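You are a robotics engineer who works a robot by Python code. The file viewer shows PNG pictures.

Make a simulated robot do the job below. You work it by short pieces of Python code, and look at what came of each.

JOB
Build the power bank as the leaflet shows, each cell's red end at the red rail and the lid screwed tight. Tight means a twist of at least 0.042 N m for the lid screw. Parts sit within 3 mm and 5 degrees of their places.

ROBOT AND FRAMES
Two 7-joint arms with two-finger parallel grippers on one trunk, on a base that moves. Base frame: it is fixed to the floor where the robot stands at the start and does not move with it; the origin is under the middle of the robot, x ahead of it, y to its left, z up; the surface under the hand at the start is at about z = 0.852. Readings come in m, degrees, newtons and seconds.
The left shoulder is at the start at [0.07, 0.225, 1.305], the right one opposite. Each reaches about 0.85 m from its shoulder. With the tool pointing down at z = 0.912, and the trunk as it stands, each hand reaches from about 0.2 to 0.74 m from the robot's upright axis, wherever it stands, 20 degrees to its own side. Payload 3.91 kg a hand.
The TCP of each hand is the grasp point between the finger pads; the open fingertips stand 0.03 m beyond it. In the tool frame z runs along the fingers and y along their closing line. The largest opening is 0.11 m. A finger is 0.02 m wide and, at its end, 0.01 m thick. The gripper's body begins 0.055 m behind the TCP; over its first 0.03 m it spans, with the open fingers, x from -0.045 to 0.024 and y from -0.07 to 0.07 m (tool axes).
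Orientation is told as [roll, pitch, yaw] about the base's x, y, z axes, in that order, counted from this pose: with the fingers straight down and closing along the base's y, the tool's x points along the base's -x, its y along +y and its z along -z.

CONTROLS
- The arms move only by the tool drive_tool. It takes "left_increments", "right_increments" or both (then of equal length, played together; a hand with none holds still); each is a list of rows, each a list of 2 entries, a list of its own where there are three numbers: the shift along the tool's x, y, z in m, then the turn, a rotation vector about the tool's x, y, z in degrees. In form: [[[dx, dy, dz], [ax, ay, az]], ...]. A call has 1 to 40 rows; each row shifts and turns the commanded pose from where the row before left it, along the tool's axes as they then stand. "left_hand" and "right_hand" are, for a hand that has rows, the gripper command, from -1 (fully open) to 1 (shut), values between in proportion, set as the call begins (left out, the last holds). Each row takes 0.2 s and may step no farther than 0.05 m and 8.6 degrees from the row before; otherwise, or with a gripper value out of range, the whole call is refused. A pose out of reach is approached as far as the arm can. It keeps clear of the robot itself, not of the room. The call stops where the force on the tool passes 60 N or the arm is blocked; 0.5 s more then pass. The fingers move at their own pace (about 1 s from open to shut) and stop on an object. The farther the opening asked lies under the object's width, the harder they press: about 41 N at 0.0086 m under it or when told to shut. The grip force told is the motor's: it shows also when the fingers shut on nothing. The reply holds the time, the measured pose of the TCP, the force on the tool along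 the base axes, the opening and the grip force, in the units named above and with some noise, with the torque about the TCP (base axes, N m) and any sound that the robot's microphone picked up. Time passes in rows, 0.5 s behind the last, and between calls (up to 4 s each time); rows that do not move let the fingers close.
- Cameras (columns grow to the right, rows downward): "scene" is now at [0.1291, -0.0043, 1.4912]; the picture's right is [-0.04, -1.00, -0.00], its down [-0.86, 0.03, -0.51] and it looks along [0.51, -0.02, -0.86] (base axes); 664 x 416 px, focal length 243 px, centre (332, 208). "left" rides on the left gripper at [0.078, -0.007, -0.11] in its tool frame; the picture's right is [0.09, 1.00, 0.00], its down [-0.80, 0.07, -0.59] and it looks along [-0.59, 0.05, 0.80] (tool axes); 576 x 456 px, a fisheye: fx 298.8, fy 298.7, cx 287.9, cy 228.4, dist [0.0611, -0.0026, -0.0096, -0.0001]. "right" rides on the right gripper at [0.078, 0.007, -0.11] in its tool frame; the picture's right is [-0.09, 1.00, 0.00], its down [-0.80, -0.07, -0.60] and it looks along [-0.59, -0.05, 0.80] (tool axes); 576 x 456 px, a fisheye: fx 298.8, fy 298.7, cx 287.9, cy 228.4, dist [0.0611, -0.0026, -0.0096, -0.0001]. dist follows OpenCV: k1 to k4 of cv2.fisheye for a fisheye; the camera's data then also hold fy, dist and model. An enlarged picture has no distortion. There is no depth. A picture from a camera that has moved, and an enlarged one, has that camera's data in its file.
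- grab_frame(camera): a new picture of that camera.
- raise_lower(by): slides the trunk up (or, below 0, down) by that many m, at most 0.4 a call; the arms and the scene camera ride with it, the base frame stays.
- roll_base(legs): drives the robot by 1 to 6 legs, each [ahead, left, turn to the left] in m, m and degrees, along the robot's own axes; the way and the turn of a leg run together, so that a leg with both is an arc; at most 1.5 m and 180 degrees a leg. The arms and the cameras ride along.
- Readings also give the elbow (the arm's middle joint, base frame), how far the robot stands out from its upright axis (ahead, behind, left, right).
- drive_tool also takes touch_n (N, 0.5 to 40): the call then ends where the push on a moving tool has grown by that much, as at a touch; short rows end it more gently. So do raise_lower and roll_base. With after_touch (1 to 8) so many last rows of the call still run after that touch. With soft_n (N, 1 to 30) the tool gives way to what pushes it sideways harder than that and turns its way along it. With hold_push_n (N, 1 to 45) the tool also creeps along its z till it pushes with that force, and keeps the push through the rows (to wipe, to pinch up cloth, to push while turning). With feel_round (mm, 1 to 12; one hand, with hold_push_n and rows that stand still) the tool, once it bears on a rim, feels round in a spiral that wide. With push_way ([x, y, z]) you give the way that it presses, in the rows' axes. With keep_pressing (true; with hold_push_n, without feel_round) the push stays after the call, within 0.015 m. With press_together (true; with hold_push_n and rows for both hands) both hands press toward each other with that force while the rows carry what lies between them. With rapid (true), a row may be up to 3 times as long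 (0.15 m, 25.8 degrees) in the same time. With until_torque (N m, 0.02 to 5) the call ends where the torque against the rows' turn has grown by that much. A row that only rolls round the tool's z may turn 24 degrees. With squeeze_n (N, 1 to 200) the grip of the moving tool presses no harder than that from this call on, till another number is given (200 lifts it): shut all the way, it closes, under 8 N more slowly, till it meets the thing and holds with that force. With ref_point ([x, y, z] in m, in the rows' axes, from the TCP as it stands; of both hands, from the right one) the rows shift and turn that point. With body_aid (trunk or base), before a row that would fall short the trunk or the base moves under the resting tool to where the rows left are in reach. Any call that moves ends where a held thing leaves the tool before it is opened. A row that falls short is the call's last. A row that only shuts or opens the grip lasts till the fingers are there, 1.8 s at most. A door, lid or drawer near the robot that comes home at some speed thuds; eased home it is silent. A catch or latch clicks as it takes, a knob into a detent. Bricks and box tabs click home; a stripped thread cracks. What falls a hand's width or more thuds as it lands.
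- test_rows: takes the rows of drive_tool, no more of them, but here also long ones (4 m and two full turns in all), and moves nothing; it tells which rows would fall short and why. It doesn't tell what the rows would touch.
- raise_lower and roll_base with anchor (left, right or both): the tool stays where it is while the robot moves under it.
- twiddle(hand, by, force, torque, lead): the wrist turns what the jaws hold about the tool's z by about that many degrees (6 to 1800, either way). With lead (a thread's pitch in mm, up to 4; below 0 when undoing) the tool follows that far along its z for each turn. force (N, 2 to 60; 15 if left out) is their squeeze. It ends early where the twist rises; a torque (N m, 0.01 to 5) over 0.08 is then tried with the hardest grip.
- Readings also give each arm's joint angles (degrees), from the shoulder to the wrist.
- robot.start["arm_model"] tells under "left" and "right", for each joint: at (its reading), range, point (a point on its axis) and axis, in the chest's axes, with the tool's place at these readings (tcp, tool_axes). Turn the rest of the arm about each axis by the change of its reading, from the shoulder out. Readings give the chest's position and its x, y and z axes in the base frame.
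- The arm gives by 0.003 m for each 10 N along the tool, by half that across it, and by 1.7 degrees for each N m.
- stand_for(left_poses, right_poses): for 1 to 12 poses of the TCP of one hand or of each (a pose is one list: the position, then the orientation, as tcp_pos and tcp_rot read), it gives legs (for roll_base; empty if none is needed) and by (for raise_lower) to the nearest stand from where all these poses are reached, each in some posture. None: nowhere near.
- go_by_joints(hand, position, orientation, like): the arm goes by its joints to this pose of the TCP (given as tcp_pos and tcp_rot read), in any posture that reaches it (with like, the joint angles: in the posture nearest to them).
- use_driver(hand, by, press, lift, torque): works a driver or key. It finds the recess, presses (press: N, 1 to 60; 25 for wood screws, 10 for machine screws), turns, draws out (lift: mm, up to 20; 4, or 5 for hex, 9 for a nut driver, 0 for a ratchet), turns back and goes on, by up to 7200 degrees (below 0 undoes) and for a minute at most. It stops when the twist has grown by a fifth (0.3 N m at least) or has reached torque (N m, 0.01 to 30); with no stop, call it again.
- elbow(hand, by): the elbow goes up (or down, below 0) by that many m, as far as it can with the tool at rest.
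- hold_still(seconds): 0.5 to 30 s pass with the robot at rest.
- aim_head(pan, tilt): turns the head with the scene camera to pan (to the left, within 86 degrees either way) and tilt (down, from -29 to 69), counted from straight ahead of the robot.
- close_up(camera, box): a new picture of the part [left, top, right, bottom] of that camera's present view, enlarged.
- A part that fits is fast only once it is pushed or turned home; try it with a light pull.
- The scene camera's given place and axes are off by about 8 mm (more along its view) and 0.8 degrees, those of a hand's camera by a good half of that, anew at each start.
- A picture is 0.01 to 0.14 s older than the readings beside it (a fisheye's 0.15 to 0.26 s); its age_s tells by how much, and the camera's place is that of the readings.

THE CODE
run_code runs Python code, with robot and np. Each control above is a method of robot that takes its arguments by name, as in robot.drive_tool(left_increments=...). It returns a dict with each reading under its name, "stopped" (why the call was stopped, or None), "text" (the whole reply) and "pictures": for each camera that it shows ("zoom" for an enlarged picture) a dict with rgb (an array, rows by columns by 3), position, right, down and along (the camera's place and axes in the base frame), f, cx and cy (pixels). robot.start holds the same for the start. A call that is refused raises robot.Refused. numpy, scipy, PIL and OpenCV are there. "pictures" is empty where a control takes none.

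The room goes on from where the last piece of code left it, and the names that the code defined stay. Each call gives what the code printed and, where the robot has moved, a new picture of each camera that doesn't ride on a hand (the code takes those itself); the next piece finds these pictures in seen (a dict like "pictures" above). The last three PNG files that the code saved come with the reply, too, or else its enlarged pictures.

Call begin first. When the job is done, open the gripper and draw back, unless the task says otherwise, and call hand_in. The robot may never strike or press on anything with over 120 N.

Request:
begin()

```text
The code runs in /workdir/runs/start0.
clock: 0.0
left_tcp_pos: [0.5092, 0.1134, 1.1976]
left_tcp_rot: [0.1, 0.1, 0.0]
left_ft_force: [0.9, -0.2, 0.2]
left_wrist_torque: [-0.04, 0.0, 0.0]
left_opening: 0.1101
left_grip_force: 0.0
left_joint angles: [126.5, 23.5, -113.0, 89.4, -83.7, 32.9, 150.9]
left_elbow: [0.3033, 0.3276, 1.4652]
right_tcp_pos: [0.4104, -0.305, 1.1052]
right_tcp_rot: [0.1, 0.1, 0.0]
right_ft_force: [0.6, 0.1, 0.2]
right_wrist_torque: [-0.03, 0.0, 0.02]
right_opening: 0.1103
right_grip_force: 0.1
right_joint angles: [-25.5, 130.4, 22.2, 121.4, -62.0, 25.2, 144.8]
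right_elbow: [0.1715, -0.449, 1.4792]
trunk travel left (down, up): [-0.8, 0.14]
robot x, y, heading: [-0.0003, -0.0009, 0.1]
stands out: [0.561, 0.265, 0.402, 0.531]
chest position: [0.0055, -0.0009, 1.3051]
chest axes: [[1.0, 0.0, -0.004], [0.0, 1.0, 0.0009], [0.004, -0.0009, 1.0]]
head pan, tilt: [-2.3, 58.9]
at 0 s; pictures: scene
```

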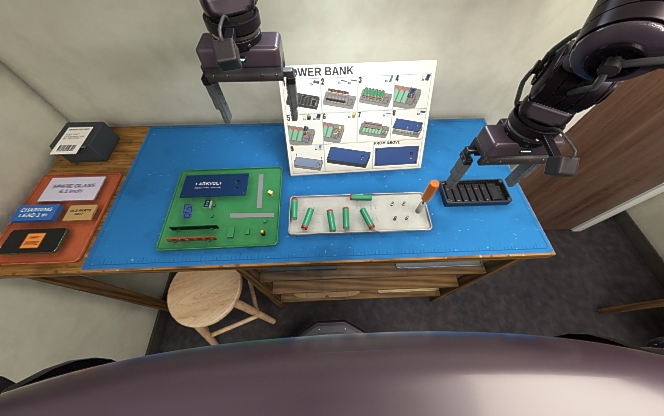

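```python
import numpy as np
from PIL import Image
print(robot.start.keys())
r=robot.close_up(camera="scene", box=[275,55,445,180])
Image.fromarray(r['pictures']['zoom']['rgb']).save('a.png')
print(r['pictures']['zoom']['rgb'].shape)
r=robot.close_up(camera="scene", box=[150,160,290,260])
Image.fromarray(r['pictures']['zoom']['rgb']).save('b.png')
r=robot.close_up(camera="scene", box=[280,160,520,260])
Image.fromarray(r['pictures']['zoom']['rgb']).save('c.png')
print(r['text'])
print(robot.start['arm_model'])
```

```text
dict_keys(['stopped', 'text', 'clock', 'left_tcp_pos', 'left_tcp_rot', 'left_ft_force', 'left_wrist_torque', 'left_opening', 'left_grip_force', 'left_joint angles', 'left_elbow', 'right_tcp_pos', 'right_tcp_rot', 'right_ft_force', 'right_wrist_torque', 'right_opening', 'right_grip_force', 'right_joint angles', 'right_elbow', 'trunk travel left (down, up)', 'robot x, y, heading', 'stands out', 'chest position', 'chest axes', 'head pan, tilt', 'pictures', 'arm_model'])
(416, 664, 3)
2.77 times; it has an f, cx and cy of its own
{'left': {'at': [126.45, 23.47, -112.97, 89.37, -83.73, 32.93, 150.93], 'range': [[-66.0, 170.0], [-23.0, 147.0], [-147.0, 147.0], [2.0, 144.0], [-84.0, 84.0], [-115.0, 115.0], [-172.0, 172.0]], 'point': [[0.0648, 0.1562, 0.0003], [0.0648, 0.2262, 0.0003], [0.131, 0.2621, 0.0495], [0.2961, 0.3289, 0.1626], [0.4632, 0.0976, 0.1488], [0.4993, 0.1174, 0.0861], [0.4997, 0.1173, 0.0311]], 'axis': [[0.0, -1.0, 0.0009], [-0.5973, 0.0007, 0.802], [-0.7356, -0.3988, -0.5475], [0.4253, 0.3572, -0.8316], [-0.7298, -0.4081, -0.5485], [-0.4856, 0.8742, -0.0042], [-0.0071, 0.0009, 1.0]], 'slides': [False, False, False, False, False, False, False], 'tcp': [0.5007, 0.1172, -0.1039], 'tool_axes': [[-1.0, 0.0002, -0.0071], [0.0002, 1.0, -0.0009], [0.0071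, -0.0009, -1.0]]}, 'right': {'at': [-25.46, 130.45, 22.2, 121.38, -61.97, 25.2, 144.77], 'range': [[-66.0, 170.0], [-23.0, 147.0], [-147.0, 147.0], [2.0, 144.0], [-84.0, 84.0], [-115.0, 115.0], [-172.0, 172.0]], 'point': [[0.0648, -0.1538, 0.0006], [0.0648, -0.2238, 0.0007], [0.0897, -0.2923, 0.0535], [0.167, -0.4471, 0.1742], [0.3743, -0.285, 0.0629], [0.4008, -0.3035, -0.0048], [0.4012, -0.3036, -0.0598]], 'axis': [[0.0, -1.0, 0.0009], [-0.9046, 0.0004, 0.4263], [0.2765, -0.7605, 0.5876], [-0.0414, 0.6014, 0.7979], [0.7361, -0.5216, 0.4314], [0.5769, 0.8168, 0.0033], [0.007, -0.0009, -1.0]], 'slides': [False, False, False, False, False, False, False], 'tcp': [0.4022, -0.3037, -0.1948], 'tool_axes': [[-1.0, 0.0001, -0.007], [0.0001, 1.0, -0.0009], [0.007, -0.0009, -1.0]]}}
at 0 s; pictures: a.png, b.png, c.png
```

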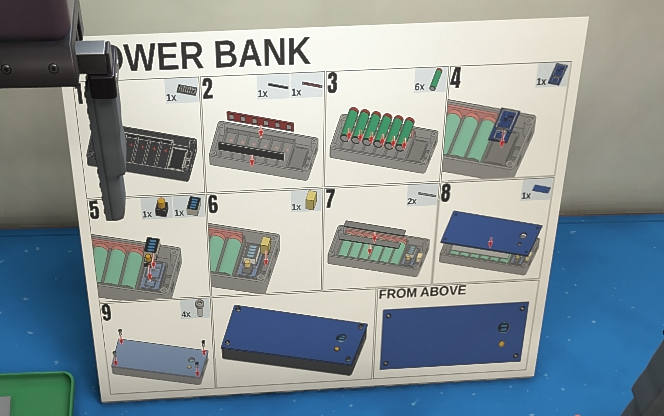

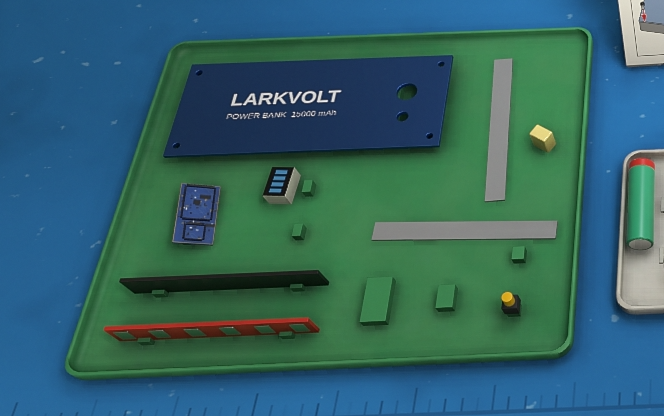

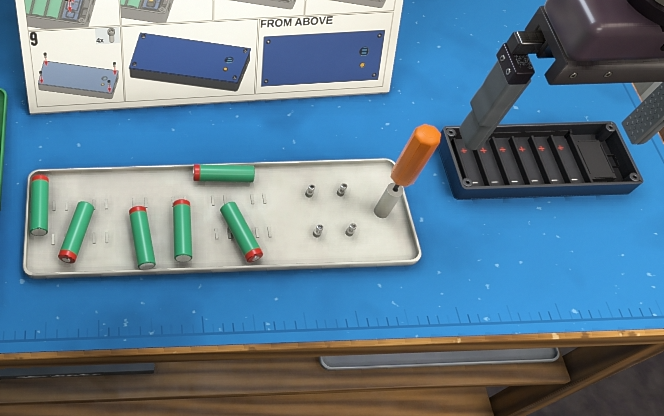

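```python
def cu(cam, box, name):
    r=robot.close_up(camera=cam, box=box)
    Image.fromarray(r['pictures']['zoom']['rgb']).save(name)
    return r['pictures']['zoom']
def gf(cam,name=None):
    r=robot.grab_frame(camera=cam)
    p=r['pictures'][cam]
    if name: Image.fromarray(p['rgb']).save(name)
    return p
p=gf('left','a.png'); print({k:v for k,v in p.items() if k!='rgb'})
p=gf('right','b.png'); print({k:v for k,v in p.items() if k!='rgb'})
z=cu('scene',[325,68,435,137],'c.png'); print({k:v for k,v in z.items() if k!='rgb'})
```

```text
{'position': array([0.4318, 0.1076, 1.308 ]), 'right': array([-0.0888,  0.996 ,  0.0022]), 'down': array([0.8005, 0.07  , 0.5952]), 'along': array([ 0.5928,  0.0546, -0.8035]), 'f': 298.8, 'cx': 287.9, 'cy': 228.4, 'fy': 298.7, 'dist': array([ 0.0611, -0.0026, -0.0096, -0.0001]), 'model': 'fisheye', 'age_s': 0.179}
{'position': array([ 0.3335, -0.2986,  1.2167]), 'right': array([8.790e-02, 9.961e-01, 4.000e-04]), 'down': array([ 0.8027, -0.0711,  0.5921]), 'along': array([ 0.5899, -0.0517, -0.8059]), 'f': 298.8, 'cx': 287.9, 'cy': 228.4, 'fy': 298.7, 'dist': array([ 0.0611, -0.0026, -0.0096, -0.0001]), 'model': 'fisheye', 'age_s': 0.195}
{'position': array([ 0.1291, -0.0043,  1.4912]), 'right': array([-4.020e-02, -9.992e-01, -7.000e-04]), 'down': array([-0.8577,  0.0349, -0.513 ]), 'along': array([ 0.5126, -0.02  , -0.8584]), 'f': 1462.9, 'cx': 42.6, 'cy': 844.1, 'age_s': 0.083}
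at 0 s; pictures: a.png, b.png, c.png
```

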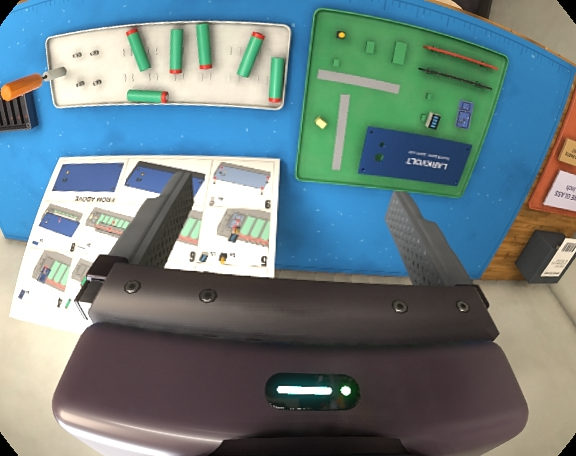

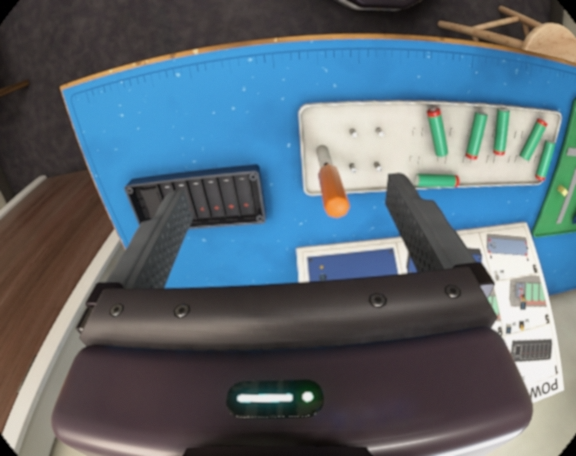

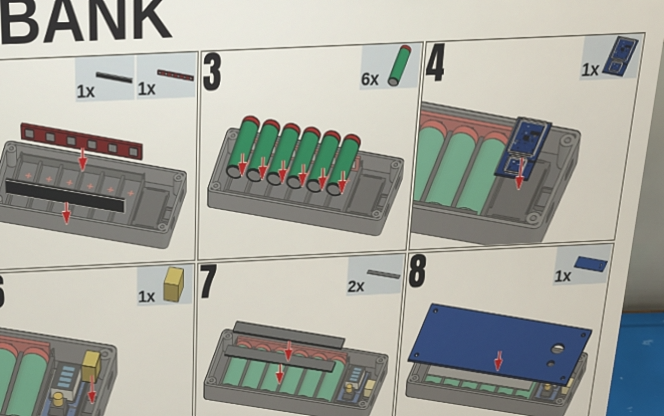

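```python
import cv2
from scipy.spatial.transform import Rotation as Rot
R0=np.diag([-1.,1,-1])
def RM(rpy): return Rot.from_euler('xyz',rpy,degrees=True).as_matrix()@R0
def RPY(R): return Rot.from_matrix(R@R0).as_euler('xyz',degrees=True)
S={'r':robot.start}
def upd(r):
    if 'left_tcp_pos' in r or 'right_tcp_pos' in r:
        d=dict(S['r']); d.update(r); S['r']=d
    return r
def pose(h):
    r=S['r']; return np.array(r[h+'_tcp_pos'],float), RM(r[h+'_tcp_rot'])
def ray(p,u,v):
    x=(u-p['cx'])/p['f']; y=(v-p['cy'])/p.get('fy',p['f'])
    if p.get('model')=='fisheye':
        td=np.hypot(x,y); k=p['dist']; t=td
        for i in range(20):
            t=td/(1+k[0]*t**2+k[1]*t**4+k[2]*t**6+k[3]*t**8)
        s=np.sin(t)/max(td,1e-9)
        d=np.array([x*s,y*s,np.cos(t)])
    else: d=np.array([x,y,1.])
    w=d[0]*np.array(p['right'])+d[1]*np.array(p['down'])+d[2]*np.array(p['along'])
    return np.array(p['position']), w/np.linalg.norm(w)
def onz(p,u,v,z):
    o,d=ray(p,u,v); return o+d*(z-o[2])/d[2]
def proj(p,X):
    X=np.atleast_2d(X)-np.array(p['position'])
    a=X@np.array(p['right']); b=X@np.array(p['down']); c=X@np.array(p['along'])
    if p.get('model')=='fisheye':
        r=np.hypot(a,b); t=np.arctan2(r,c); k=p['dist']
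        td=t*(1+k[0]*t**2+k[1]*t**4+k[2]*t**6+k[3]*t**8)
        x=a/np.maximum(r,1e-12)*td; y=b/np.maximum(r,1e-12)*td
    else: x=a/c;y=b/c
    return np.stack([p['cx']+p['f']*x,p['cy']+p.get('fy',p['f'])*y],-1)
def tri(obs):
    A=np.zeros((3,3));b=np.zeros(3)
    for p,u,v in obs:
        o,d=ray(p,u,v); M=np.eye(3)-np.outer(d,d); A+=M;b+=M@o
    X=np.linalg.solve(A,b)
    return X,[np.round(proj(p,X)[0]-[u,v],1) for p,u,v in obs]
np.set_printoptions(precision=4,suppress=True,linewidth=160)
sc=robot.start['pictures']['scene']
for n,(u,v) in dict(leafL=(290,175),leafR=(422,168),caseNL=(444,207),caseNR=(512,204),caseFL=(440,187),gtrayNL=(157,249),gtrayNR=(278,245),gtrayFR=(282,167),wtrayNL=(288,236),wtrayNR=(432,232),drv=(419,212),tabNL=(82,270),tabNR=(555,254),tabFR=(487,119),tabFL=(150,127)).items():
    print(n,onz(sc,u,v,0.852))
print(robot.hold_still(seconds=0.5)['text'])
```

```text
leafL [0.6449 0.1159 0.852 ]
leafR [ 0.6568 -0.3317  0.852 ]
caseNL [ 0.5004 -0.3635  0.852 ]
caseNR [ 0.5026 -0.577   0.852 ]
caseFL [ 0.5757 -0.3715  0.852 ]
gtrayNL [0.3975 0.4739 0.852 ]
gtrayNR [0.3958 0.1375 0.852 ]
gtrayFR [0.6807 0.1449 0.852 ]
wtrayNL [0.4223 0.1108 0.852 ]
wtrayNR [ 0.4181 -0.3054  0.852 ]
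drv [ 0.4859 -0.2828  0.852 ]
tabNL [0.3456 0.6542 0.852 ]
tabNR [ 0.3383 -0.6272  0.852 ]
tabFR [ 0.8931 -0.644   0.852 ]
tabFL [0.901  0.6641 0.852 ]
clock: 0.5
left_tcp_pos: [0.5094, 0.1134, 1.1976]
left_tcp_rot: [0.1, 0.2, 0.0]
left_ft_force: [-0.7, 0.7, -0.4]
left_mean force: [-0.02, -0.1, 0.11]
left_wrist_torque: [-0.01, 0.01, -0.02]
left_opening: 0.1101
left_grip_force: 0.0
left_joint angles: [126.4, 23.4, -113.0, 89.3, -83.8, 33.0, 150.8]
left_elbow: [0.3032, 0.329, 1.4672]
right_tcp_pos: [0.4109, -0.3048, 1.1052]
right_tcp_rot: [0.1, 0.1, 0.0]
right_ft_force: [-0.2, 0.2, 0.2]
right_mean force: [0.13, 0.49, -0.15]
right_wrist_torque: [0.03, -0.03, 0.0]
right_opening: 0.1103
right_grip_force: 0.2
right_joint angles: [-25.6, 130.5, 22.3, 121.2, -61.9, 25.3, 144.7]
right_elbow: [0.1715, -0.449, 1.4792]
trunk travel left (down, up): [-0.8, 0.14]
robot x, y, heading: [-0.0003, -0.0009, 0.1]
stands out: [0.561, 0.265, 0.402, 0.531]
chest position: [0.0055, -0.0009, 1.3051]
chest axes: [[1.0, 0.0, -0.004], [0.0, 1.0, 0.0009], [0.004, -0.0009, 1.0]]
head pan, tilt: [-2.3, 58.9]
at 1 s; pictures: scene
```

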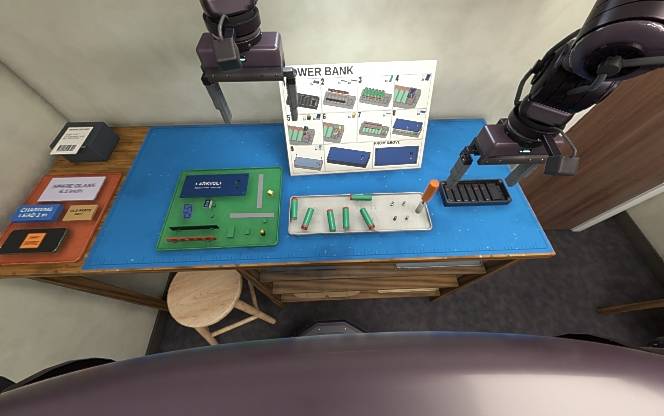

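```python
def rows_to(p0,Ra,p1,Rb,step=0.03,astep=6.0,n=None):
    rv=Rot.from_matrix(Ra.T@Rb).as_rotvec()
    if n is None: n=int(max(1,np.ceil(np.linalg.norm(p1-p0)/step),np.ceil(np.degrees(np.linalg.norm(rv))/astep)))
    rows=[];Rc=Ra.copy()
    for i in range(n):
        rows.append([(Rc.T@((p1-p0)/n)).tolist(),np.degrees(rv/n).tolist()])
        Rc=Rc@Rot.from_rotvec(rv/n).as_matrix()
    return rows
def st(h):
    r=S['r']
    print(h,'t',r['clock'],'pos',r[h+'_tcp_pos'],'rot',r[h+'_tcp_rot'],'F',r.get(h+'_ft_force'),'T',r.get(h+'_wrist_torque'),'open',r[h+'_opening'],'grip',r[h+'_grip_force'],'stopped',r.get('stopped'))
def drive(h,rows,grip=None,**kw):
    a={h+'_increments':rows}
    if grip is not None: a[h+'_hand']=grip
    r=upd(robot.drive_tool(**a,**kw))
    if r['stopped']: print('STOPPED:',r['stopped'])
    for l in r['text'].split('\n'):
        if any(w in l for w in ('sound','click','thud','short','heard','crack')): print('  >>',l)
    return r
def goto(h,pos,rpy=None,grip=None,step=0.03,astep=6.0,quiet=False,**kw):
    p0,Ra=pose(h)
    Rb=Ra if rpy is None else (RM(rpy) if np.ndim(rpy)==1 else rpy)
    rows=rows_to(p0,Ra,np.array(pos,float),Rb,step,astep)
    while rows:
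        r=drive(h,rows[:40],grip,**kw); rows=rows[40:]
        if r['stopped']: break
    if not quiet: st(h)
    return r
def hold(t=0.5):
    return upd(robot.hold_still(seconds=t))
hold()
r=goto('left',[0.50,0.30,1.10],[0,0,0])
print(r['text'])
cu('scene',[278,70,388,139],'a.png');cu('scene',[278,108,388,177],'b.png');cu('scene',[325,108,435,177],'c.png')
```

```text
left t 3.6 pos [0.5007, 0.3018, 1.101] rot [0.0, -0.2, -0.1] F [0.4, 0.3, 0.7] T [-0.02, 0.0, 0.01] open 0.1101 grip 0.0 stopped None
clock: 3.6
left_tcp_pos: [0.5007, 0.3018, 1.101]
left_tcp_rot: [0.0, -0.2, -0.1]
left_ft_force: [0.4, 0.3, 0.7]
left_wrist_torque: [-0.02, 0.0, 0.01]
left_opening: 0.1101
left_grip_force: 0.0
left_joint angles: [128.9, 47.8, -133.6, 98.7, -73.2, 22.5, 134.5]
left_elbow: [0.2433, 0.4402, 1.4256]
right_tcp_pos: [0.4114, -0.3039, 1.1058]
right_tcp_rot: [0.0, 0.1, 0.0]
right_ft_force: [0.3, -0.2, -0.1]
right_wrist_torque: [0.01, -0.02, -0.03]
right_opening: 0.1103
right_grip_force: 0.0
right_joint angles: [-25.6, 130.5, 22.3, 121.2, -61.9, 25.3, 144.7]
right_elbow: [0.1715, -0.449, 1.4792]
left joints allow a turn about the tool's z of: [310.0, -40.0]
trunk travel left (down, up): [-0.8, 0.14]
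robot x, y, heading: [-0.0003, -0.0009, 0.1]
stands out: [0.552, 0.265, 0.519, 0.529]
chest position: [0.0056, 0.0, 1.3047]
chest axes: [[1.0, 0.0, -0.0038], [0.0, 1.0, -0.0001], [0.0038, 0.0001, 1.0]]
head pan, tilt: [-2.3, 58.9]
at 4 s; pictures: scene, a.png, b.png, c.png
```

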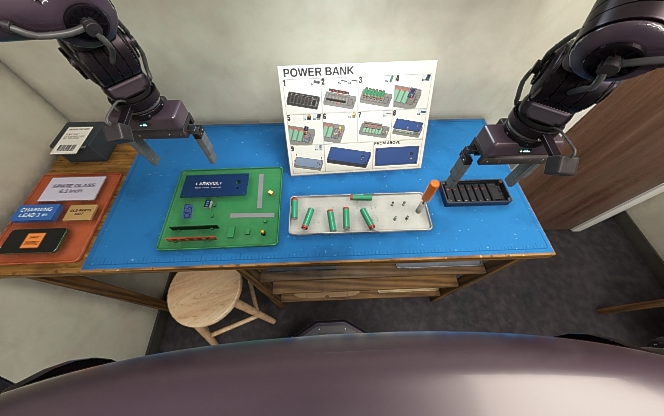

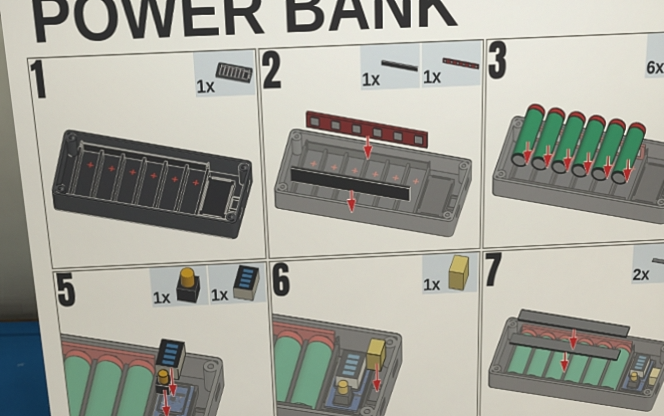

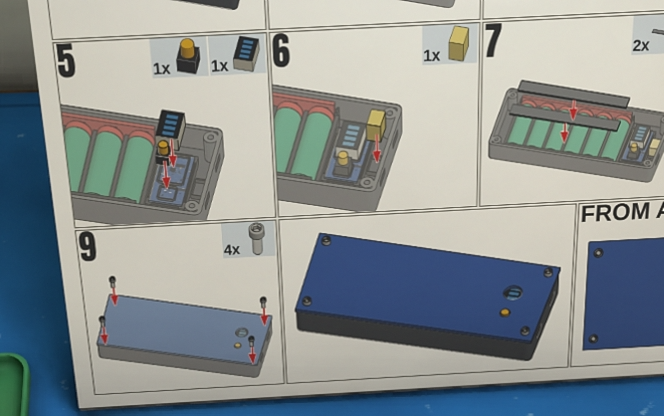

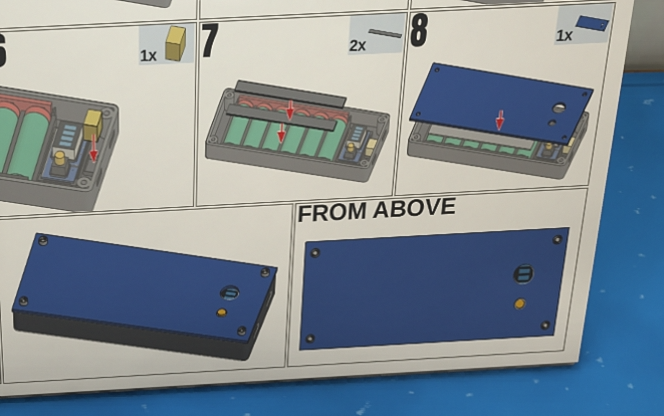

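```python
r=goto('left',[0.58,0.31,1.03],[0,0,0])
pA=gf('left','a.png')
zA=cu('left',[130,0,430,237],'b.png')
print(zA['rgb'].shape,{k:v for k,v in zA.items() if k!='rgb'})
```

```text
left t 5.0 pos [0.5783, 0.3112, 1.0286] rot [-0.1, 0.1, -0.1] F [-0.8, 0.2, 0.4] T [0.0, -0.02, 0.01] open 0.1101 grip 0.1 stopped None
(576, 576, 3) {'position': array([0.5005, 0.3042, 1.1395]), 'right': array([-0.087 ,  0.9962, -0.0007]), 'down': array([0.8034, 0.0705, 0.5913]), 'along': array([ 0.5892,  0.0508, -0.8065]), 'f': 434.7, 'cx': 306.0, 'cy': 502.6, 'age_s': 0.197}
at 5 s; pictures: scene, a.png, b.png
```

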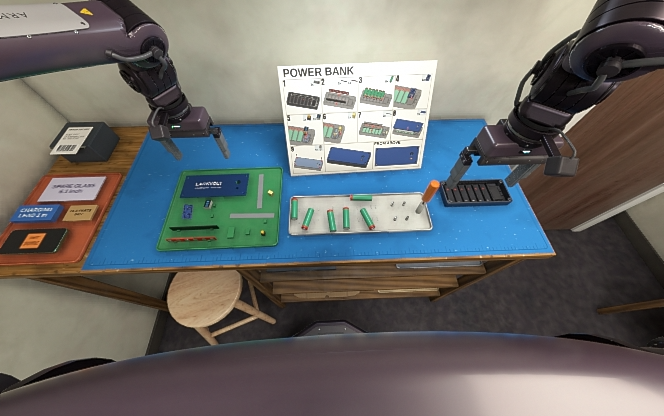

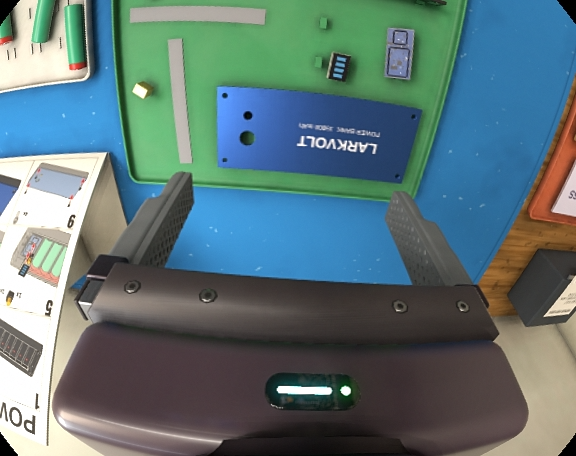

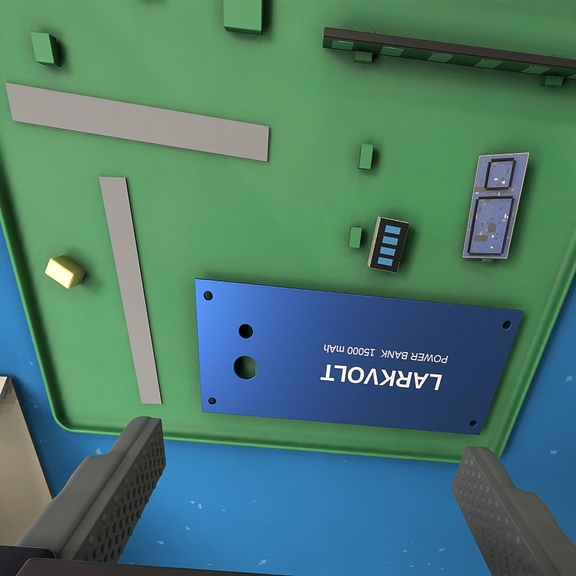

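```python
import pickle
CAL=[]
def snap(h='left'):
    hold(0.5)
    p=dict(gf(h)); p['tcp'],p['R']=pose(h); p['hand']=h
    return p
for pos,rpy in [([0.50,0.31,1.05],[0,0,0]),([0.45,0.36,1.00],[0,0,0]),([0.45,0.25,1.00],[0,0,0]),([0.50,0.31,1.03],[0,0,30]),([0.50,0.31,1.03],[0,0,-35]),([0.50,0.31,1.03],[0,0,-80]),([0.47,0.31,1.03],[0,20,0]),([0.50,0.31,1.03],[0,-15,0]),([0.5,0.34,1.03],[-20,0,0]),([0.5,0.28,1.03],[20,0,0])]:
    p0,Ra=pose('left'); t=robot.test_rows(left_increments=rows_to(p0,Ra,np.array(pos),RM(rpy)))
    print(t['text'][:200])
    goto('left',pos,rpy); CAL.append(snap())
Image.fromarray(np.vstack([np.hstack([c['rgb'] for c in CAL[i:i+3]]) for i in (0,3,6)])).save('a.png')
```

```text
every row is in reach
left t 6.1 pos [0.5013, 0.3094, 1.0506] rot [-0.1, 0.0, 0.0] F [0.7, 0.7, 0.6] T [0.05, 0.0, -0.01] open 0.1101 grip 0.1 stopped None
every row is in reach
left t 7.6 pos [0.4496, 0.3596, 1.0012] rot [0.2, 0.0, 0.4] F [0.6, -0.7, -0.1] T [-0.01, 0.01, -0.05] open 0.1101 grip 0.0 stopped None
every row is in reach
left t 9.5 pos [0.4518, 0.2503, 0.9967] rot [-0.2, -0.2, 0.0] F [0.5, 0.4, -1.0] T [0.02, 0.0, 0.03] open 0.1101 grip 0.1 stopped None
every row is in reach
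left t 11.6 pos [0.4973, 0.308, 1.0321] rot [0.1, 0.1, 29.6] F [0.4, 0.4, -0.8] T [-0.02, 0.02, -0.03] open 0.1101 grip 0.1 stopped None
every row is in reach
left t 14.7 pos [0.5015, 0.3132, 1.0293] rot [-0.1, -0.4, -34.8] F [0.1, -1.1, 0.3] T [0.02, 0.01, -0.01] open 0.1101 grip 0.1 stopped None
every row is in reach
left t 17.3 pos [0.4986, 0.3079, 1.0306] rot [-0.1, 0.2, -80.2] F [0.3, 0.1, -0.2] T [0.01, 0.01, -0.01] open 0.1101 grip 0.1 stopped None
every row is in reach
left t 21.0 pos [0.4702, 0.3113, 1.0299] rot [0.1, 19.8, 0.0] F [0.1, 0.4, 0.1] T [-0.01, -0.01, -0.01] open 0.1101 grip 0.2 stopped None
every row is in reach
left t 23.1 pos [0.4999, 0.3109, 1.0296] rot [-0.1, -15.2, 0.1] F [-0.7, 0.1, -0.1] T [0.01, -0.03, -0.03] open 0.1101 grip 0.0 stopped None
every row is in reach
left t 25.0 pos [0.4999, 0.3402, 1.0313] rot [-19.9, -0.1, -0.4] F [0.0, 0.2, 0.3] T [0.01, -0.02, 0.01] open 0.1101 grip 0.1 stopped None
every row is in reach
left t 27.4 pos [0.5012, 0.2784, 1.0289] rot [20.0, 0.0, 0.3] F [-0.6, 0.1, -1.4] T [-0.02, 0.01, -0.01] open 0.1101 grip 0.1 stopped None
at 28 s; pictures: scene, a.png
```

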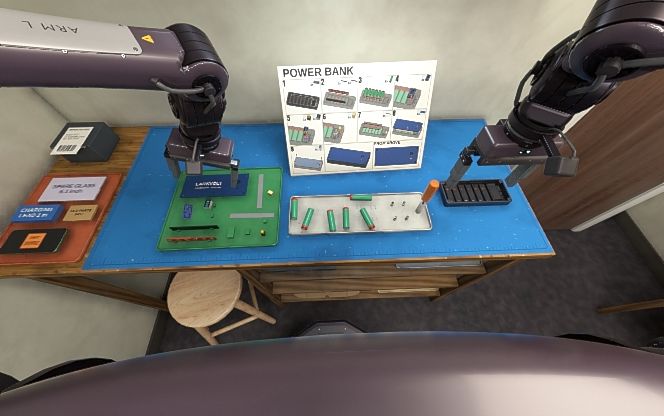

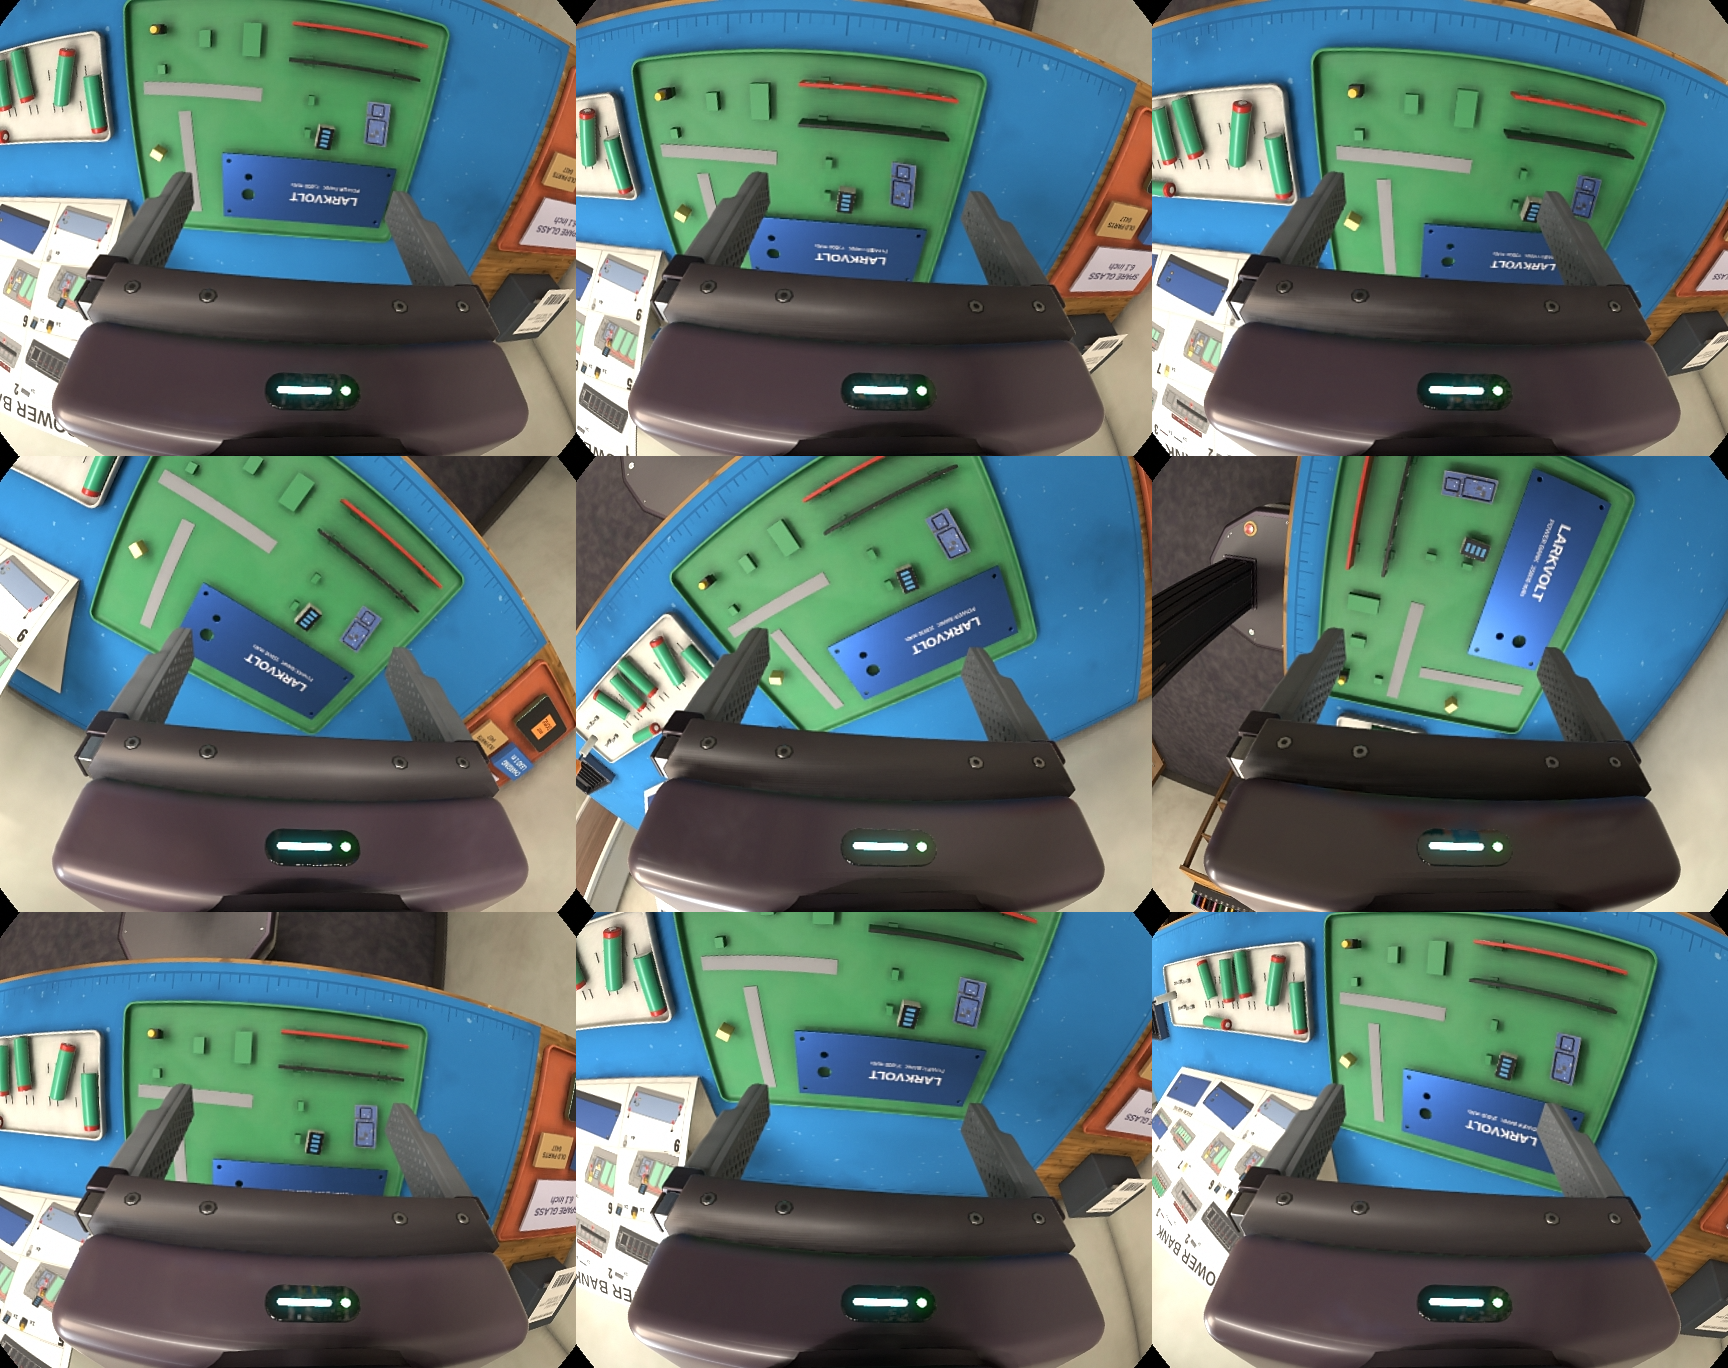

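```python
def ortho(p,cx,cy,z,w,h,res,interp=cv2.INTER_CUBIC):
    # image up = +x, image left = +y ; w along y, h along x
    W=int(round(w/res));H=int(round(h/res))
    uu,vv=np.meshgrid(np.arange(W),np.arange(H))
    X=np.stack([cx-(vv-(H-1)/2)*res,cy-(uu-(W-1)/2)*res,np.full(uu.shape,z)],-1)
    q=proj(p,X.reshape(-1,3)).reshape(H,W,2).astype(np.float32)
    return cv2.remap(p['rgb'],q[...,0],q[...,1],interp),q
def camR(p): return np.stack([p['right'],p['down'],p['along']],1)
for c in CAL:
    print(c['tcp'],RPY(c['R']),c['R'].T@(c['position']-c['tcp']),np.degrees(Rot.from_matrix(c['R'].T@camR(c)).as_rotvec()))
maskL=np.full((456,576),255,np.uint8)
cv2.fillPoly(maskL,[np.array([[0,456],[45,380],[68,290],[90,245],[140,190],[175,162],[200,166],[200,215],[178,258],[410,272],[380,225],[382,186],[412,184],[445,222],[500,290],[535,380],[576,456]])],0)
maskL[:3]=0;maskL[:,:3]=0;maskL[:,-3:]=0
O=[]
for c in CAL:
    im,q=ortho(c,0.54,0.31,0.86,0.55,0.42,0.0007)
    m=cv2.remap(maskL,q[...,0],q[...,1],cv2.INTER_NEAREST)
    O.append((im,q,m))
Image.fromarray(np.vstack([np.hstack([O[0][0],O[1][0]]),np.hstack([O[4][0],O[5][0]])])).save('a.png')
```

```text
[0.5012 0.3094 1.0506] [-0.1  0.1 -0.1] [ 0.077  -0.0079 -0.1107] [-29.4509 -27.0375  81.7679]
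[0.4495 0.3595 1.0014] [0.2 0.1 0.4] [ 0.0781 -0.0084 -0.1101] [-29.6064 -26.9077  81.803 ]
[0.4521 0.2503 0.9966] [-0.3 -0.2 -0. ] [ 0.0794 -0.0094 -0.1118] [-29.5963 -26.9122  81.9759]
[0.4972 0.3077 1.032 ] [ 0.2  0.1 29.5] [ 0.0785 -0.0075 -0.1083] [-29.4455 -27.0653  81.7062]
[0.5013 0.3131 1.0291] [ -0.   -0.3 -34.5] [ 0.0769 -0.0076 -0.1116] [-29.4663 -26.9688  81.8281]
[0.4986 0.308  1.0308] [ -0.1   0.2 -80.2] [ 0.078  -0.0068 -0.1107] [-29.3958 -27.0162  81.8576]
[0.4701 0.3113 1.0296] [ 0.1 19.9  0.1] [ 0.078  -0.0077 -0.1108] [-29.6224 -26.9946  81.9373]
[0.4997 0.3105 1.0298] [ -0.1 -15.2   0.1] [ 0.0776 -0.0078 -0.1112] [-29.4414 -27.0557  81.9552]
[0.5002 0.34   1.0312] [-19.8  -0.1  -0.4] [ 0.0772 -0.0089 -0.1084] [-29.3492 -26.8959  81.6664]
[0.5013 0.2768 1.0292] [19.9  0.2  0.3] [ 0.0776 -0.0069 -0.1107] [-29.5523 -27.1504  81.8408]
at 28 s; pictures: a.png
```

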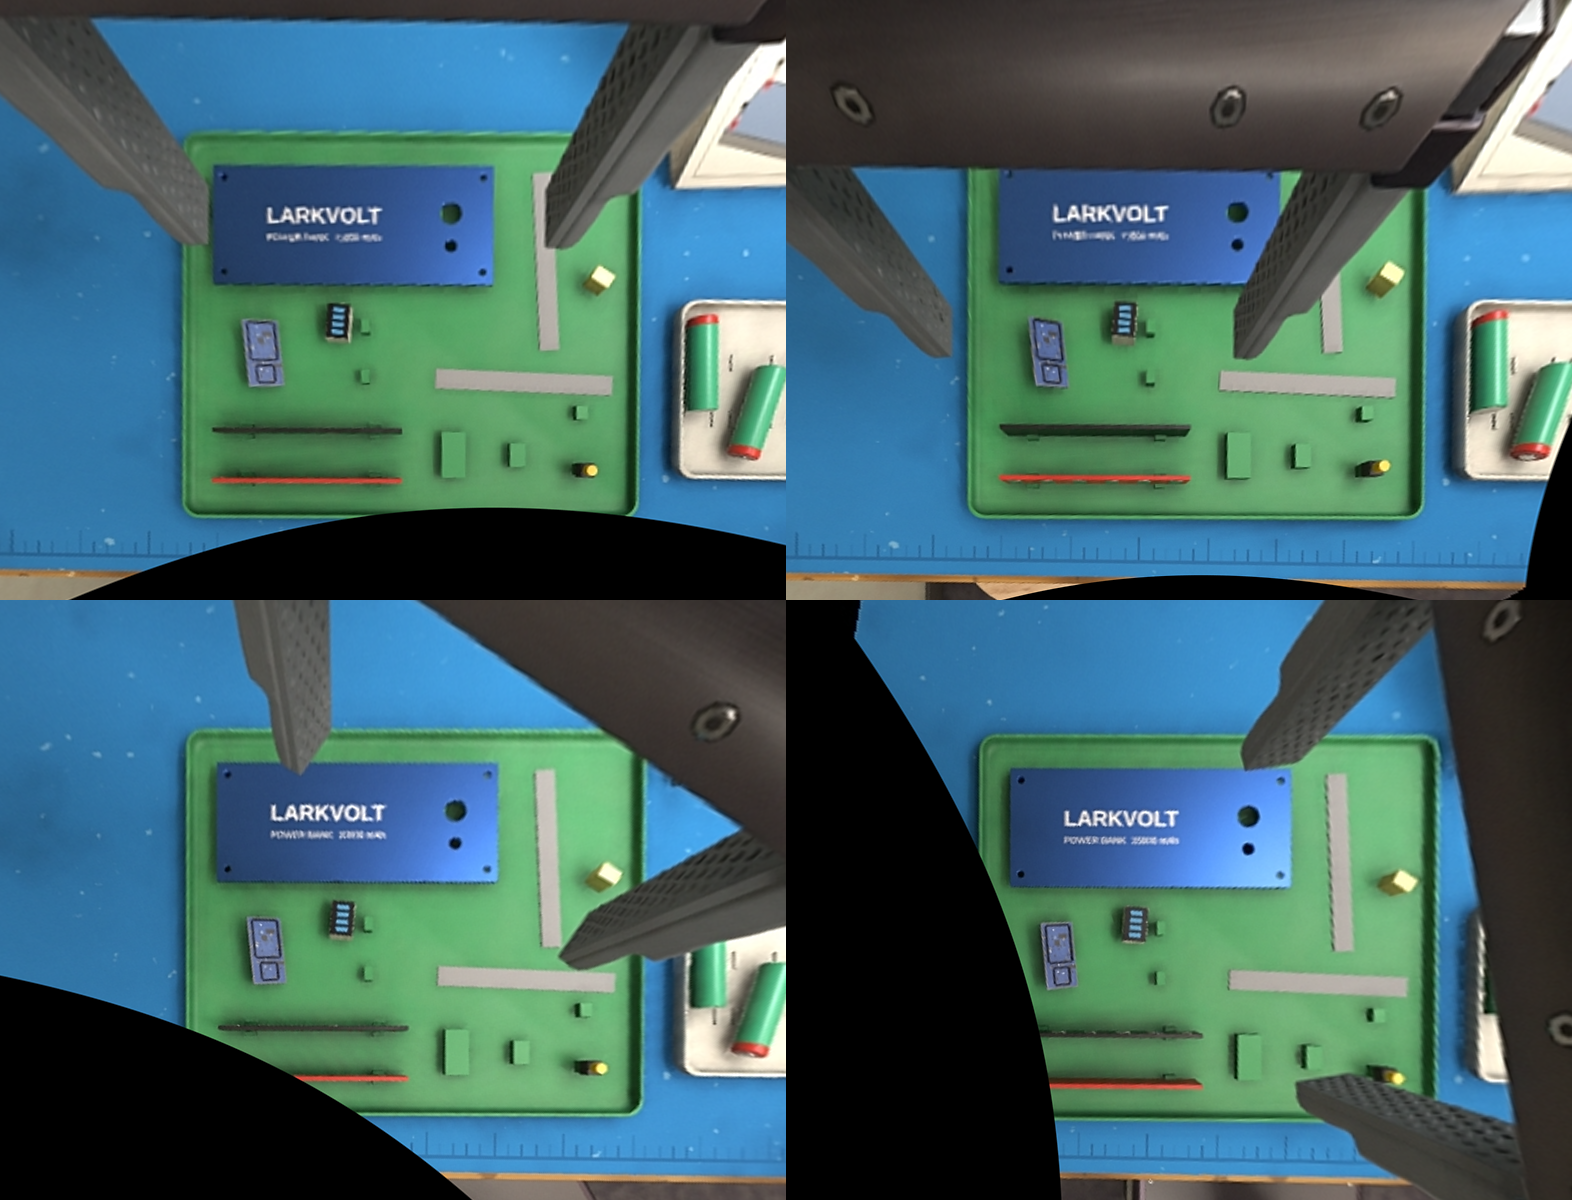

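```python
from scipy.optimize import least_squares
from scipy.ndimage import map_coordinates
def gray(im): return cv2.GaussianBlur(im.astype(np.float32)@np.array([.5,.35,.15],np.float32),(0,0),1.0)
def subpix(res):
    _,mx,_,(x,y)=cv2.minMaxLoc(res)
    if x in(0,res.shape[1]-1) or y in(0,res.shape[0]-1): return None
    dx=0.5*(res[y,x-1]-res[y,x+1])/(res[y,x-1]-2*mx+res[y,x+1]); dy=0.5*(res[y-1,x]-res[y+1,x])/(res[y-1,x]-2*mx+res[y+1,x])
    return x+dx,y+dy,mx
def tracks(O,refs,hw=8,sr=16,thr=0.85,nmax=150):
    G=[gray(o[0]) for o in O]; M=[cv2.erode(o[2],np.ones((2*hw+5,2*hw+5),np.uint8)) for o in O]
    T=[];used=np.full(G[0].shape,255,np.uint8)
    for k in refs:
        m=M[k]&used; m[:30]=0;m[-30:]=0;m[:,:30]=0;m[:,-30:]=0
        pts=cv2.goodFeaturesToTrack(G[k],nmax,0.004,12,mask=m,blockSize=7)
        if pts is None: continue
        for x,y in pts[:,0].astype(int):
            t=G[k][y-hw:y+hw+1,x-hw:x+hw+1]; ob={k:O[k][1][y,x].astype(float)}
            for j in range(len(O)):
                if j==k or not M[j][y,x]: continue
                s=subpix(cv2.matchTemplate(G[j][y-hw-sr:y+hw+sr+1,x-hw-sr:x+hw+sr+1],t,cv2.TM_CCOEFF_NORMED))
                if s and s[2]>thr:
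                    xx,yy=x-sr+s[0],y-sr+s[1]
                    ob[j]=np.array([map_coordinates(O[j][1][...,i],[[yy],[xx]],order=1)[0] for i in(0,1)],float)
            if len(ob)>=4: T.append(ob); cv2.circle(used,(int(x),int(y)),10,0,-1)
    return T
T=tracks(O,[0,4,1]); print(len(T),sum(len(t) for t in T))
def corr(p,m):
    q=dict(p); Rc=camR(p); q['position']=np.array(p['position'])+Rc@m[:3]
    Rn=Rc@Rot.from_rotvec(m[3:6]).as_matrix(); q['right'],q['down'],q['along']=Rn.T
    return q
def camdirs(p,uv):
    q=dict(p,right=[1,0,0],down=[0,1,0],along=[0,0,1]); return np.array([ray(q,u,v)[1] for u,v in uv])
def mkobs(T,C):
    ti=[];ci=[];dd=[]
    for i,t in enumerate(T):
        for j,uv in t.items(): ti.append(i);ci.append(j);dd.append(camdirs(C[j],[uv])[0])
    return np.array(ti),np.array(ci),np.array(dd)
def resid(Ps,Rs,ob,w=None):
    ti,ci,dd=ob; d=np.einsum('nij,nj->ni',Rs[ci],dd); o=Ps[ci]
    Mx=np.eye(3)-d[:,:,None]*d[:,None,:]
    if w is not None: Mx=Mx*w[:,None,None]
    n=ti.max()+1; A=np.zeros((n,3,3))+1e-9*np.eye(3);b=np.zeros((n,3)); np.add.at(A,ti,Mx); np.add.at(b,ti,np.einsum('nij,nj->ni',Mx,o))
    X=np.linalg.solve(A,b[...,None])[...,0]; v=X[ti]-o; v/=np.linalg.norm(v,axis=1)[:,None]
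    return np.cross(v,d)*298.8,X
ob=mkobs(T,CAL)
Rtc=Rot.from_matrix([c['R'].T@camR(c) for c in CAL]).mean().as_matrix(); ptc=np.mean([c['R'].T@(c['position']-c['tcp']) for c in CAL],0)
print(ptc)
for mode in('cam','tcp'):
    P0=np.array([c['position'] if mode=='cam' else c['tcp']+c['R']@ptc for c in CAL]); Rs0=np.array([camR(c) if mode=='cam' else c['R']@Rtc for c in CAL])
    w=np.ones(len(ob[0])); m=np.zeros(6)
    for it in range(5):
        f=lambda m:(resid(P0+Rs0@m[:3],Rs0@Rot.from_rotvec(m[3:6]).as_matrix(),ob,w)[0]*np.sqrt(w)[:,None]).ravel()
        s=least_squares(f,m,x_scale=0.001); m=s.x
        e=np.linalg.norm(resid(P0+Rs0@m[:3],Rs0@Rot.from_rotvec(m[3:6]).as_matrix(),ob,w)[0],axis=1); w=1/(1+(e/(1.5*np.median(e)))**2)**2
    print(mode,m[:3]*1000,np.degrees(m[3:]),'median px',np.median(e),[round(np.median(e[ob[1]==j]),2) for j in range(len(CAL))])
    if mode=='cam': mL=m.copy(); wc=w.copy()
```

```text
322 2079
[ 0.0778 -0.0079 -0.1104]
cam [-2.6156  0.36   -6.3488] [ 0.3458  0.1138 -0.1474] median px 0.7450560166803106 [np.float64(0.75), np.float64(0.37), np.float64(0.48), np.float64(1.25), np.float64(0.69), np.float64(0.93), np.float64(0.89), np.float64(0.64), np.float64(0.94), np.float64(0.79)]
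tcp [-3.2156 -2.454  -4.9442] [ 0.0389  0.4975 -0.5102] median px 0.7364960167188745 [np.float64(1.39), np.float64(0.4), np.float64(0.56), np.float64(0.73), np.float64(0.64), np.float64(1.41), np.float64(0.49), np.float64(0.53), np.float64(1.12), np.float64(0.34)]
at 28 s; pictures: none, as the robot has not moved
```

```python
goto('left',[0.50,0.31,1.03],[0,0,0])
L=[]
for i in range(10):
    hold(1.0 if i<6 else 5); p=gf('left'); P,R=pose('left'); L.append(p)
    g0=gray(L[0]['rgb'])[40:160,180:400]; g=gray(p['rgb'])[34:166,174:406]
    s=subpix(cv2.matchTemplate(g,g0,cv2.TM_CCOEFF_NORMED))
    print(S['r']['clock'],P,RPY(R),p['position'],np.degrees(Rot.from_matrix(camR(L[0]).T@camR(p)).as_rotvec()),np.array(s[:2])-6,S['r']['chest position'])
print(robot.grab_frame(camera='left')['text'])
```

```text
left t 29.3 pos [0.4984, 0.3132, 1.0279] rot [-0.1, 0.0, -0.2] F [0.0, 1.4, 0.2] T [0.0, 0.0, -0.01] open 0.1101 grip 0.1 stopped None
30.3 [0.4984 0.3131 1.0278] [ 0.   0.  -0.2] [0.4205 0.3045 1.1384] [-0.  0. -0.] [-0.0035  0.0033] [0.0054, -0.0005, 1.3067]
31.3 [0.4984 0.313  1.0278] [ 0.   0.  -0.2] [0.4204 0.3045 1.1384] [ 0.004  -0.002   0.0071] [-0.0205  0.0232] [0.0054, -0.0006, 1.3067]
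32.3 [0.4984 0.313  1.0278] [ 0.   0.  -0.2] [0.4204 0.3045 1.1384] [ 0.004  -0.002   0.0071] [-0.0431  0.0251] [0.0054, -0.0006, 1.3067]
33.3 [0.4984 0.313  1.0278] [ 0.   0.  -0.2] [0.4204 0.3045 1.1384] [ 0.004  -0.002   0.0071] [-0.0434  0.026 ] [0.0054, -0.0006, 1.3067]
34.3 [0.4984 0.313  1.0278] [ 0.   0.  -0.2] [0.4204 0.3045 1.1384] [ 0.004  -0.002   0.0071] [-0.0496  0.0406] [0.0054, -0.0006, 1.3067]
35.3 [0.4984 0.313  1.0278] [ 0.   0.  -0.2] [0.4204 0.3045 1.1384] [ 0.004  -0.002   0.0071] [-0.0498  0.049 ] [0.0054, -0.0006, 1.3067]
40.3 [0.4984 0.313  1.0278] [ 0.   0.  -0.2] [0.4204 0.3045 1.1384] [ 0.004  -0.002   0.0071] [-0.0609  0.0393] [0.0054, -0.0006, 1.3067]
45.3 [0.4984 0.313  1.0278] [ 0.   0.  -0.2] [0.4204 0.3045 1.1384] [ 0.004  -0.002   0.0071] [-0.0444  0.022 ] [0.0054, -0.0006, 1.3067]
50.3 [0.4984 0.313  1.0278] [ 0.   0.  -0.2] [0.4205 0.3045 1.1384] [ 0.004  -0.002   0.0071] [-0.0433  0.0143] [0.0054, -0.0006, 1.3067]
55.3 [0.4984 0.313  1.0278] [ 0.   0.  -0.2] [0.4204 0.3045 1.1384] [ 0.004  -0.002   0.0071] [-0.0527  0.0425] [0.0054, -0.0006, 1.3067]
taken
at 55 s; pictures: scene
```

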